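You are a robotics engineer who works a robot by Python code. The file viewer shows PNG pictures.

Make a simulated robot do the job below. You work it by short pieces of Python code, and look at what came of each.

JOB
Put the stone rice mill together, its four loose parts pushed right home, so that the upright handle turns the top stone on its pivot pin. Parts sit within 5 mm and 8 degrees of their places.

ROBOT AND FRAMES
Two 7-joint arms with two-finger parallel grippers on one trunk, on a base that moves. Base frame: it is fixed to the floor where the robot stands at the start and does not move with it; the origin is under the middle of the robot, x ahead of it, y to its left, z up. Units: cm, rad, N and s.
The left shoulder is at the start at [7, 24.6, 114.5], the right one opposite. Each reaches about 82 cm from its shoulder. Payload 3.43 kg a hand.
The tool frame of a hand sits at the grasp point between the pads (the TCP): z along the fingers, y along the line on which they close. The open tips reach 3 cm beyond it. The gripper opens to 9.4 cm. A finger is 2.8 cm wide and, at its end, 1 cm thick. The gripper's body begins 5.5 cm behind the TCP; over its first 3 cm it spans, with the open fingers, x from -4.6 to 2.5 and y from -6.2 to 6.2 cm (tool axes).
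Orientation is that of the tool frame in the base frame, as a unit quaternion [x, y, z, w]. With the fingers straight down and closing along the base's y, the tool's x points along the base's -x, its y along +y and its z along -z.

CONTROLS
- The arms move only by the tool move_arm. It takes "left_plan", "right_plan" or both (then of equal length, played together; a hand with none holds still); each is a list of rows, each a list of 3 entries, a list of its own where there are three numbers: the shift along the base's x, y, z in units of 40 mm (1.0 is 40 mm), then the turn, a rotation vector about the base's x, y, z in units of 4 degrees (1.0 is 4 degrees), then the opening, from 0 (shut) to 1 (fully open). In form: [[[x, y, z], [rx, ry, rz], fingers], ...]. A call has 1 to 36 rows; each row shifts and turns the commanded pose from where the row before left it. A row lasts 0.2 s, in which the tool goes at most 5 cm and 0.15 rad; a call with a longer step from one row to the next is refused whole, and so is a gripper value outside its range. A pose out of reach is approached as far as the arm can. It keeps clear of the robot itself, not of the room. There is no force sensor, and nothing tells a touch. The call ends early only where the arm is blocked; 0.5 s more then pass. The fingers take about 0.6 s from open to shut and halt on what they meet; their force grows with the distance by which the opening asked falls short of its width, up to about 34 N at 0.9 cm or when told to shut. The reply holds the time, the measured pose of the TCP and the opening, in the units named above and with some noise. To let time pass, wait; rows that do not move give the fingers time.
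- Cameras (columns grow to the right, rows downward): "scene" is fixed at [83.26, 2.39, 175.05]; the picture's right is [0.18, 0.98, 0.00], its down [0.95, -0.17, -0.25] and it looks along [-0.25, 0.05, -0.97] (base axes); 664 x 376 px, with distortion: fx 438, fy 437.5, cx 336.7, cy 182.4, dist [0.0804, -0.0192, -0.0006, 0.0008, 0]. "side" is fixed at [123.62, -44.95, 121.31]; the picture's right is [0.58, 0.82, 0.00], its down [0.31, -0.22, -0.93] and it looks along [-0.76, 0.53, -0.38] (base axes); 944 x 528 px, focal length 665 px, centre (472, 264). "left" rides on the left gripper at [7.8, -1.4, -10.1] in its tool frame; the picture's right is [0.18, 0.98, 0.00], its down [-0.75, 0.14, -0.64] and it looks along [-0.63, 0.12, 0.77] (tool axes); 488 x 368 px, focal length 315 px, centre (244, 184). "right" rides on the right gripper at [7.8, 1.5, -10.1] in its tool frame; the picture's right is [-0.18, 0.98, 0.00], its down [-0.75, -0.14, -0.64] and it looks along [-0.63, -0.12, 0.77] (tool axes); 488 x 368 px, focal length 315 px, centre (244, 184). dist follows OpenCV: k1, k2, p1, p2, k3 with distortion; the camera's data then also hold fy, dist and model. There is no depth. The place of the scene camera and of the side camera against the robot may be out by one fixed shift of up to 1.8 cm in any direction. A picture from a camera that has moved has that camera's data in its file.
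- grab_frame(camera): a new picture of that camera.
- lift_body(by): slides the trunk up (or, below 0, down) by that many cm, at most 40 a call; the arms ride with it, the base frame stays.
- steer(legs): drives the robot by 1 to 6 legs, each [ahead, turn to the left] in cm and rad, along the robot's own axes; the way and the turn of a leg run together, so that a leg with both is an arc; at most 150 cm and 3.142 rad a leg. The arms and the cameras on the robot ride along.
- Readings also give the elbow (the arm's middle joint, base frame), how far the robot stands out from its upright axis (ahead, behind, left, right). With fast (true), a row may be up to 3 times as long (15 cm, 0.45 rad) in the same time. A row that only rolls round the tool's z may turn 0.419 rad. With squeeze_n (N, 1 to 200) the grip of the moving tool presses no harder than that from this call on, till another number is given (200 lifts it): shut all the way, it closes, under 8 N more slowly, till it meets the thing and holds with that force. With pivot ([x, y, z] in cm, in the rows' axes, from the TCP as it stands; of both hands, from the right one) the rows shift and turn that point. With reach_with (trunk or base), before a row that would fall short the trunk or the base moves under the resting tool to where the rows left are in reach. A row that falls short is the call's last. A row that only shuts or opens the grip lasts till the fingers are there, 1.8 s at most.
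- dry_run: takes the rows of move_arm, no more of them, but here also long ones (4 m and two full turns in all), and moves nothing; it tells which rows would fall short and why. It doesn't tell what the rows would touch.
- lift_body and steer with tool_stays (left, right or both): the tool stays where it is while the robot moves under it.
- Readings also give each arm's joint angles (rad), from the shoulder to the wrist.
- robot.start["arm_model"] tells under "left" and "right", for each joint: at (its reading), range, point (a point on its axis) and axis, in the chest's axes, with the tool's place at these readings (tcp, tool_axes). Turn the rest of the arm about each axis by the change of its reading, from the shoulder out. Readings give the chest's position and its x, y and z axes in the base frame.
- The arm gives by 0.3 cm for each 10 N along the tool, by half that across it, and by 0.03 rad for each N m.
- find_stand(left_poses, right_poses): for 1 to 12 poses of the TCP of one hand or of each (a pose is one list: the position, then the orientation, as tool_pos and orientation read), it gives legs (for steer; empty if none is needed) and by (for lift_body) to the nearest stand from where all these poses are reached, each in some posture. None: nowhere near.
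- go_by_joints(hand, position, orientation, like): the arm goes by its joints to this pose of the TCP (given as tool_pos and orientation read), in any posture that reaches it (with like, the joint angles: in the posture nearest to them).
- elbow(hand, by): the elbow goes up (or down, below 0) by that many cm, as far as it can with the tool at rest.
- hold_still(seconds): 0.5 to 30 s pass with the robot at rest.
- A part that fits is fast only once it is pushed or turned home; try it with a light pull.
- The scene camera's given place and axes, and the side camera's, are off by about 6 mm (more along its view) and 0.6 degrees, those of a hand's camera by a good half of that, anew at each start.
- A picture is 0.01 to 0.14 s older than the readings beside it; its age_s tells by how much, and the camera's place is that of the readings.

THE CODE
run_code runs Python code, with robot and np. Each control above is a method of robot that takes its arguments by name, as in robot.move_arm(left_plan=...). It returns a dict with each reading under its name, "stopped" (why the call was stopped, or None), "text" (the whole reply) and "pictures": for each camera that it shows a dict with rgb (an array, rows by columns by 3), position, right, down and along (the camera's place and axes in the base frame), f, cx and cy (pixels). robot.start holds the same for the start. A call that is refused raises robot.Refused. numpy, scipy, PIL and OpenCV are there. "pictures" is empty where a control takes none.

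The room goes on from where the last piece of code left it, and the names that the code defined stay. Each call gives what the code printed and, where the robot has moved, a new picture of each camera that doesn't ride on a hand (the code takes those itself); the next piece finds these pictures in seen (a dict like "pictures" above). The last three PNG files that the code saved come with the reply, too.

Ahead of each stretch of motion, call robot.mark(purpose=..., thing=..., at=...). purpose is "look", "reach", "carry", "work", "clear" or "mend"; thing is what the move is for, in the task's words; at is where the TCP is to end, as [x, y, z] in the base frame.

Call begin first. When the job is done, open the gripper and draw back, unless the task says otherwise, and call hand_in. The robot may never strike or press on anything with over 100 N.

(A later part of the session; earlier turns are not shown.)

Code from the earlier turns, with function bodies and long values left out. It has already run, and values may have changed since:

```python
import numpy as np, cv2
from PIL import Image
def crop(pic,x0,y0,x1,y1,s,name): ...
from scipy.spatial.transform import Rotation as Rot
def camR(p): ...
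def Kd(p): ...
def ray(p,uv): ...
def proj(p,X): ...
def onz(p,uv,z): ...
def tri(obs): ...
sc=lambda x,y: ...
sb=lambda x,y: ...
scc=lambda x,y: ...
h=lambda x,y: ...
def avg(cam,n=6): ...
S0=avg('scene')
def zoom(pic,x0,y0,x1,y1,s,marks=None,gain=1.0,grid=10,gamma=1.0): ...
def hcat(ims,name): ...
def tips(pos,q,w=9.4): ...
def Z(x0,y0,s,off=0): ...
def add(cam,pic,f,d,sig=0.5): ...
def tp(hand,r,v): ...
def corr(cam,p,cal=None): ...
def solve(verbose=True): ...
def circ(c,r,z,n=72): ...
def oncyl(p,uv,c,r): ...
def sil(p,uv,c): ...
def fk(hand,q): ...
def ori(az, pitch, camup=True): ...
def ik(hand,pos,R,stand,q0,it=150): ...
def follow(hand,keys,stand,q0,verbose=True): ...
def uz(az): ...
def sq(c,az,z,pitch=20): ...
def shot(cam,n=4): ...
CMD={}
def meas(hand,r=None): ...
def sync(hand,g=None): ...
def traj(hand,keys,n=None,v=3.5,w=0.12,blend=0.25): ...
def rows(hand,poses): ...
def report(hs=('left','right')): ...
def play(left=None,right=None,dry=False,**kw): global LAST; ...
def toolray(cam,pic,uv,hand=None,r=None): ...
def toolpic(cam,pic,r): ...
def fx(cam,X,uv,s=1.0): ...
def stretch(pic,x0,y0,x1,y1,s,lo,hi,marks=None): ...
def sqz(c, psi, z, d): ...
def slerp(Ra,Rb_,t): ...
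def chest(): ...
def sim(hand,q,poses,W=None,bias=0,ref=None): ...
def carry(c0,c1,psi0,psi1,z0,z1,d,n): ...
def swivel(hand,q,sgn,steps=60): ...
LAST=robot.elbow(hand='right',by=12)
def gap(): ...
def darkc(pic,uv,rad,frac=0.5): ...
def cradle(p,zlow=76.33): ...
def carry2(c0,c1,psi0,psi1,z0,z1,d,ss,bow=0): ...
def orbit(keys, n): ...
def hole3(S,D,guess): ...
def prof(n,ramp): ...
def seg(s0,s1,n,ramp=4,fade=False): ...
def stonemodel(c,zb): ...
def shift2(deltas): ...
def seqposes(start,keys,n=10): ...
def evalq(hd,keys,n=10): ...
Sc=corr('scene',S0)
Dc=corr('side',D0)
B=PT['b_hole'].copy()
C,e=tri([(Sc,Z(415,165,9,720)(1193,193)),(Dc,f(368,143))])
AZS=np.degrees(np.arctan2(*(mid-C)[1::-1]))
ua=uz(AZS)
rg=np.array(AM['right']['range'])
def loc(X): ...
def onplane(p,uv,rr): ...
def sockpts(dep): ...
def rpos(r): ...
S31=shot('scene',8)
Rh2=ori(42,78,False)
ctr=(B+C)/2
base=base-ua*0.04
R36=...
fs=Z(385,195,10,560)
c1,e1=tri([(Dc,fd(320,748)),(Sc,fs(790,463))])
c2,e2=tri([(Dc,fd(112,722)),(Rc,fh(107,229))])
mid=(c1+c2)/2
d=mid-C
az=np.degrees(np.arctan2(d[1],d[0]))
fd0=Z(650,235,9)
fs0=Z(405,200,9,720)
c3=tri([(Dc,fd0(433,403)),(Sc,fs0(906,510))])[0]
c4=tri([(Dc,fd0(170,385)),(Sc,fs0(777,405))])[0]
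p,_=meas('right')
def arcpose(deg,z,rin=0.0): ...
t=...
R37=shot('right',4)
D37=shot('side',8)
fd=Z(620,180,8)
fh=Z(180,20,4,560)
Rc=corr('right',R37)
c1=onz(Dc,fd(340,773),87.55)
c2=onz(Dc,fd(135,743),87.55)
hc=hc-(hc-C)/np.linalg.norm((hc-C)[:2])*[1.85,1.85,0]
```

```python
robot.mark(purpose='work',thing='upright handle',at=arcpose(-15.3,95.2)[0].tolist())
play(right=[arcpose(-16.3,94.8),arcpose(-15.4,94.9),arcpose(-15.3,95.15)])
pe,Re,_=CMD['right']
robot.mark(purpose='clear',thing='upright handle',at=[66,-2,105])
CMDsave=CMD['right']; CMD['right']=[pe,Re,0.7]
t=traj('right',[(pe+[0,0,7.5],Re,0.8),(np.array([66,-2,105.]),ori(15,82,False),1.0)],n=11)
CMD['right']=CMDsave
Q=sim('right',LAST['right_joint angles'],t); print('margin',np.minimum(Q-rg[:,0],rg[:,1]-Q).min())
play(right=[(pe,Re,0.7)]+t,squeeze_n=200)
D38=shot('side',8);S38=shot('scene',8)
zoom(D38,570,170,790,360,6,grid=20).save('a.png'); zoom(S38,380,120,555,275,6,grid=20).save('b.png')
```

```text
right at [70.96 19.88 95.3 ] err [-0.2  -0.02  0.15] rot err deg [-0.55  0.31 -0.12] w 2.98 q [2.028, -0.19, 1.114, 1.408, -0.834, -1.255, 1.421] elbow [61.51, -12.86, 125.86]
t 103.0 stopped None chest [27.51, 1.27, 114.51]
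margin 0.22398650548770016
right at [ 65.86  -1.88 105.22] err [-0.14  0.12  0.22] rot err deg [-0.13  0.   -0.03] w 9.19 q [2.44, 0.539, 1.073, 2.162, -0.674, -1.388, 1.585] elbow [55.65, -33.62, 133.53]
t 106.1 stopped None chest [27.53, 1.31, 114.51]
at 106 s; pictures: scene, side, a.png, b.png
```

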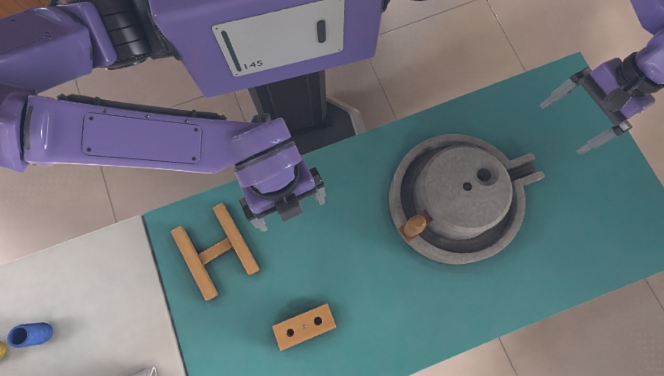

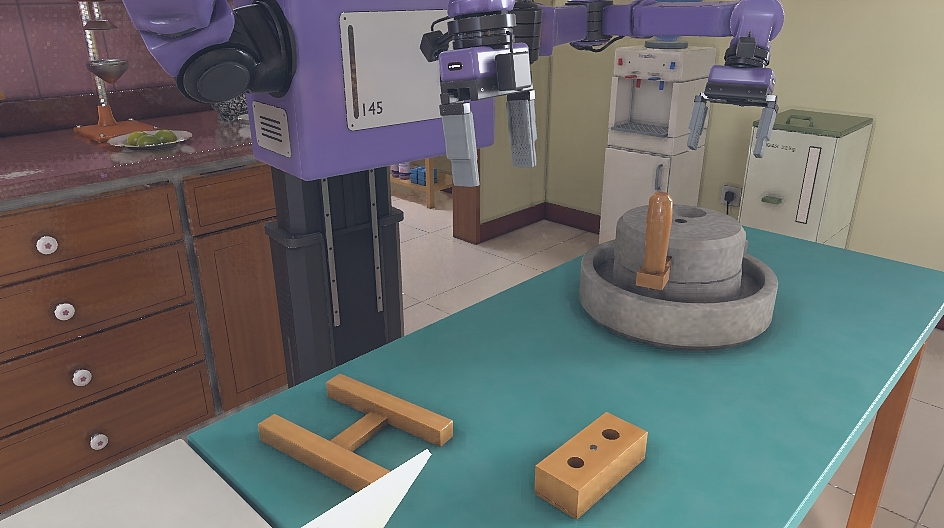

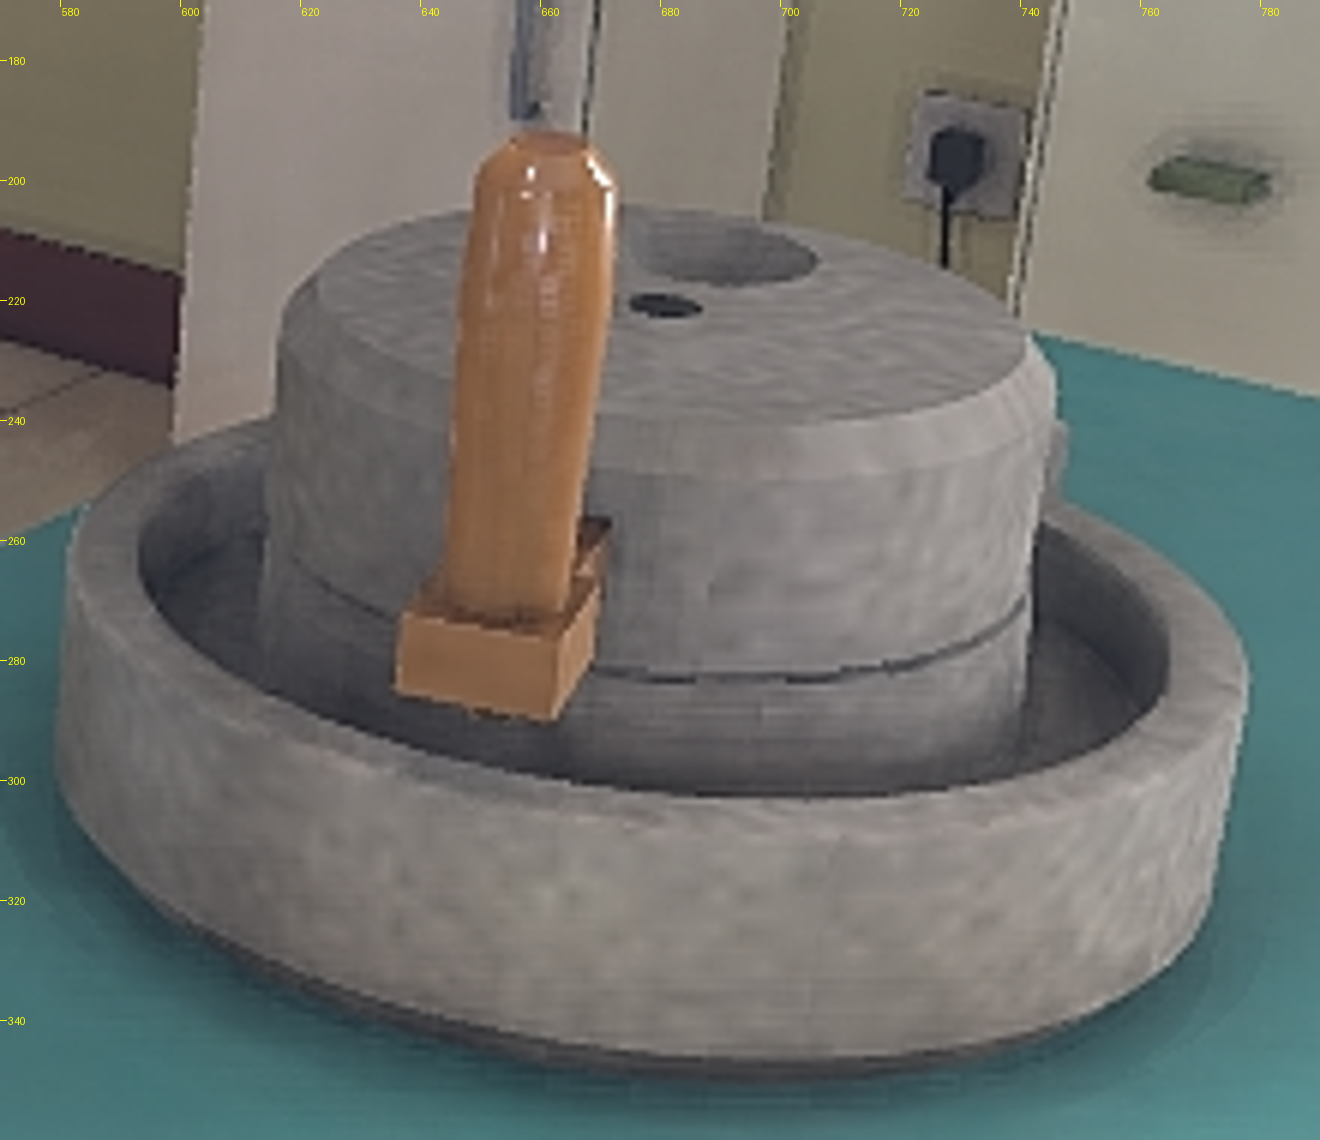

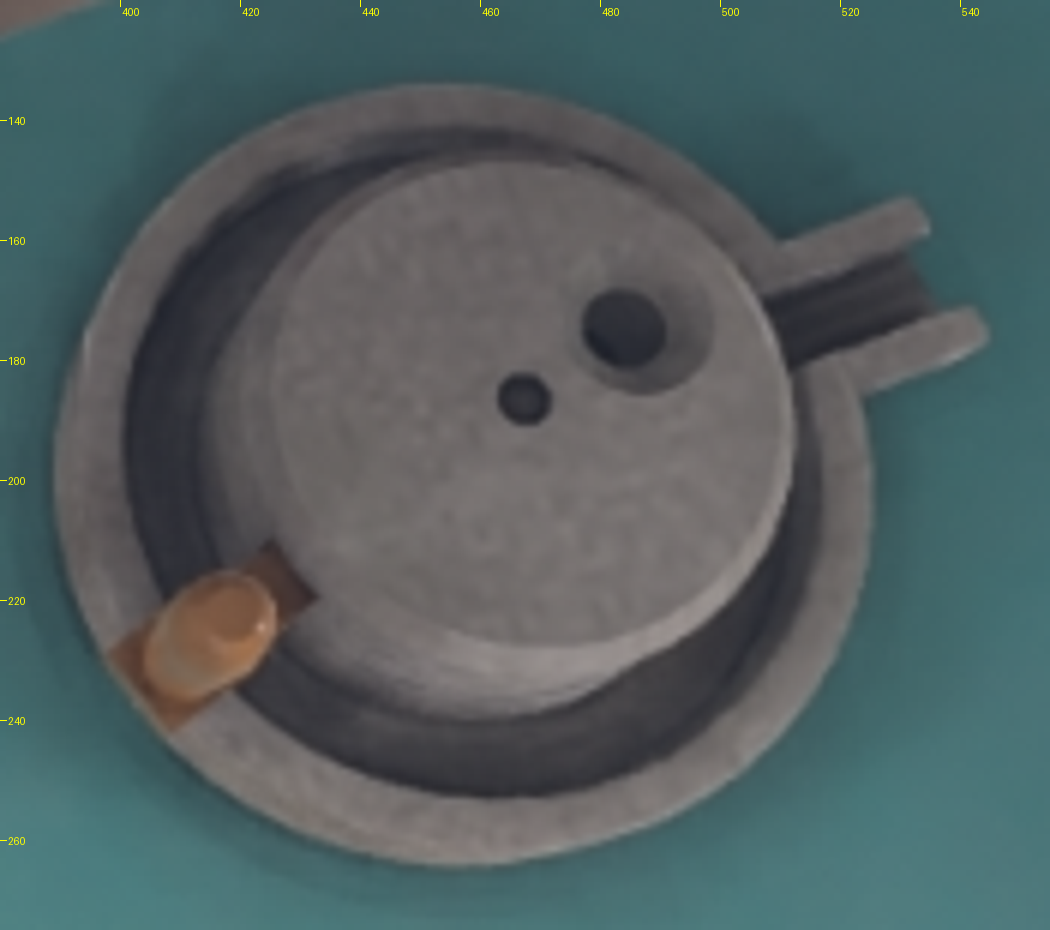

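```python
fd=Z(570,170,6); fs=Z(380,120,6)
top,e=tri([(Dc,fd(549,143)),(Sc,fs(240,614))]); cc,e2=tri([(Dc,fd(666,305)),(Sc,fs(524,399))])
k1,_=tri([(Dc,fd(560,641)),(Sc,fs(174,733))]); k2,_=tri([(Dc,fd(401,617)),(Sc,fs(108,655))])
m=(k1+k2)/2; u=(m-cc); u[2]=0; r_=np.linalg.norm(u); u/=r_; foot=m-u*1.85
print('stone centre',cc,'off pin',np.linalg.norm((cc-B)[:2]),'height over bed',cc[2]-B[2])
print('arm rear edge',k1,k2,'radius',r_,'(at the stop: 15.68)')
print('handle top',top,e,'foot',foot,'height',top[2]-foot[2],'lean deg',np.degrees(np.arctan2(np.linalg.norm((top-foot)[:2]),top[2]-foot[2])))
sm=(onz(Sc,fs(272,540),87.76)+onz(Sc,fs(319,596),87.76))/2; print('socket az',np.degrees(np.arctan2(*(sm-cc)[1::-1])),'arm az',np.degrees(np.arctan2(u[1],u[0])))
d=np.abs(S38['rgb'].astype(float)-S0['rgb'].astype(float)).mean(2)
Image.fromarray(np.clip(d*4,0,255).astype(np.uint8)).resize((1328,752)).save('a.png')
hcat([zoom(S38,455,175,480,198,24,gain=1.8),zoom(D38,628,250,678,298,12)],'b.png')
```

```text
stone centre [65.2  32.36 90.  ] off pin 0.1468705859349897 height over bed 5.9761574609282775
arm rear edge [73.52 19.17 87.49] [70.6  17.62 87.4 ] radius 15.558813302910265 (at the stop: 15.68)
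handle top [71.34 19.91 97.65] [0.09, 0.09] foot [71.25 20.05 87.45] height 10.199089591288185 lean deg 0.9665509199852942
socket az -64.97735048280147 arm az -63.82070779624325
at 106 s; pictures: a.png, b.png
```

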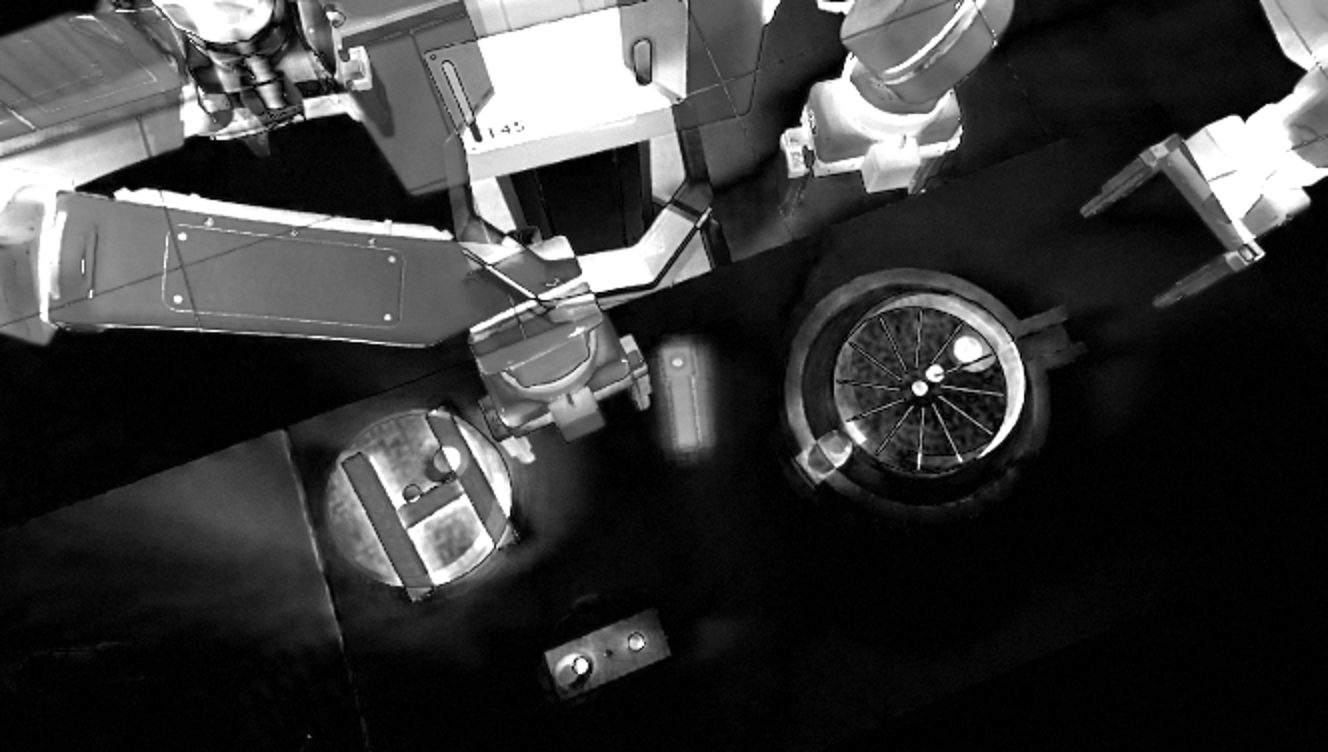

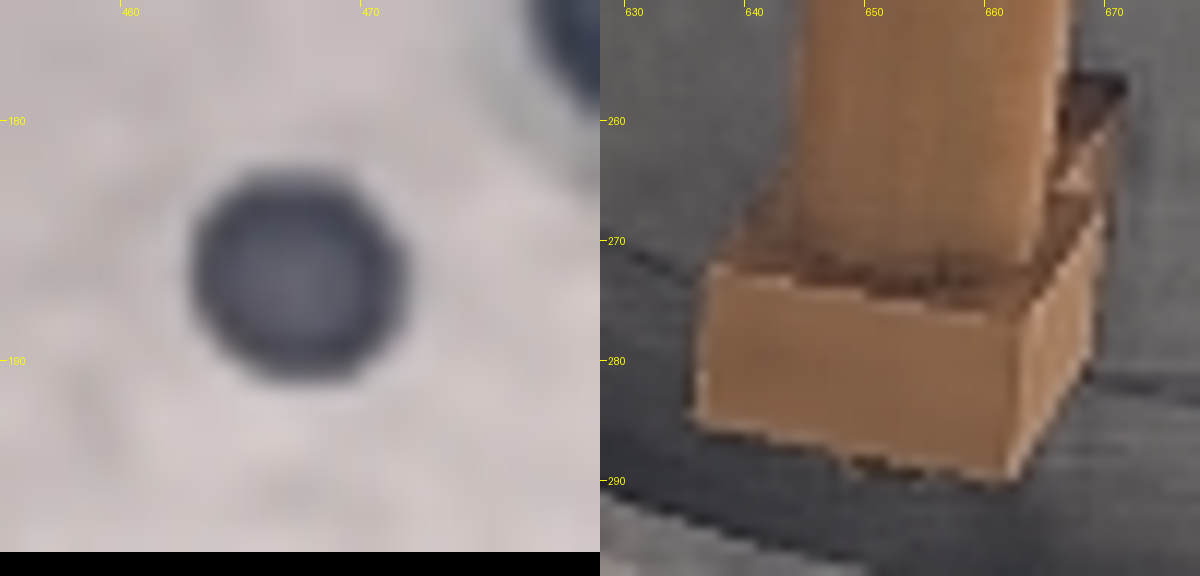

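```python
fz=Z(628,250,12,600); f19=Z(640,205,9); f31=Z(650,235,9)
def az_(X,c): return np.degrees(np.arctan2(*(X-c)[1::-1]))
s0=oncyl(Dc,f19(470,478),C,8.93); s1=oncyl(Dc,fz(1128,75),cc,8.93); turn=az_(s1,cc)-az_(s0,C); print('stone turn by socket corner',turn,s0[2],s1[2])
azs=AZS+turn; uu=uz(azs); ll=np.cross([0,0,1],uu)
def pl(p,uv,c,u_,rr):
    o,v=ray(p,uv); X=o+v*(rr-(o-c)@u_)/(v@u_); return np.array([(X-c)@np.cross([0,0,1],u_),X[2]])
print('before',[pl(Dc,f31(*uv),C,ua,15.6) for uv in[(163,503),(424,535)]])
print('now',[pl(Dc,fz(*uv),cc,uu,15.6) for uv in[(695,430),(1018,485),(708,267),(1022,316)]])
for nm,X in(('handle top',top),('foot',foot)): print(nm,'radial %.2f lateral %.2f z %.2f'%((X-cc)@uu,(X-cc)@ll,X[2]))
print('ideal arm top z',86.78+0.95)
```

```text
stone turn by socket corner -16.682612618092158 87.7815356194136 87.83323548094694
before [array([-1.83, 85.71]), array([ 1.69, 85.58])]
now [array([-1.35, 85.57]), array([ 2.11, 85.7 ]), array([-1.38, 87.46]), array([ 1.95, 87.61])]
handle top radial 13.88 lateral 0.31 z 97.65
foot radial 13.71 lateral 0.28 z 87.45
ideal arm top z 87.73
at 106 s; pictures: none, as the robot has not moved
```

```python
S39=shot('scene',16)
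from scipy.ndimage import map_coordinates
def rect(pic,c,az,z):
    u_=uz(az); l_=np.cross([0,0,1],u_); rr=np.arange(7.5,17,0.025); lt=np.arange(-3,3,0.025)
    X=np.r_[c[:2],z]+rr[:,None,None]*u_+lt[None,:,None]*l_; uv=proj(Sc,X.reshape(-1,3))-0.5
    im=np.stack([map_coordinates(pic['rgb'][...,k].astype(float),[uv[:,1],uv[:,0]],order=3) for k in range(3)],-1).reshape(len(rr),len(lt),3)
    red=im[...,0]-im[...,2]; out=[]
    for r0,r1 in[(9.2,9.7),(15.0,15.4)]:
        p=red[(rr>r0)&(rr<r1)].mean(0); th=(p.max()+np.r_[p[:20],p[-20:]].mean())/2; i=np.where(p>th)[0]; out.append((round(lt[i[0]],2),round(lt[i[-1]],2),round((lt[i[0]]+lt[i[-1]])/2,2)))
    print(out); return Image.fromarray(np.clip(im*1.5,0,255).astype(np.uint8)).resize((480,760))
hcat([rect(S31,C,AZS,87.55),rect(S39,cc,azs,87.55)],'a.png')
```

```text
[(np.float64(-1.23), np.float64(1.17), np.float64(-0.03)), (np.float64(-1.8), np.float64(1.62), np.float64(-0.09))]
[(np.float64(-1.0), np.float64(1.3), np.float64(0.15)), (np.float64(-1.33), np.float64(1.97), np.float64(0.32))]
at 106 s; pictures: a.png
```

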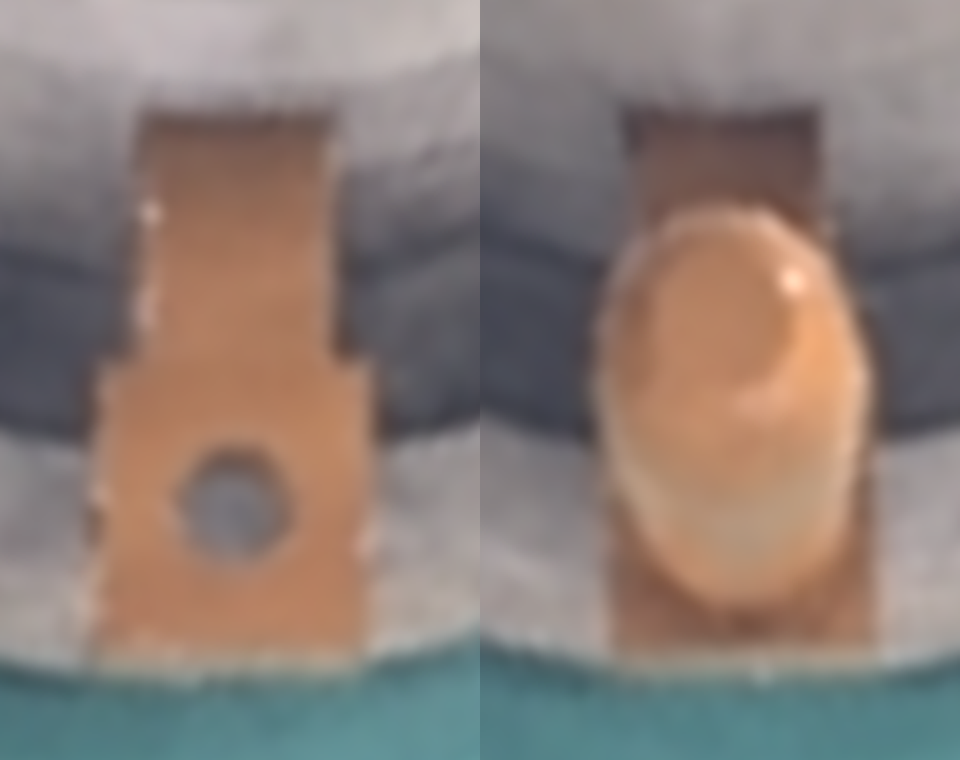

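Request:
hand_in()

```text
Handed in.
```

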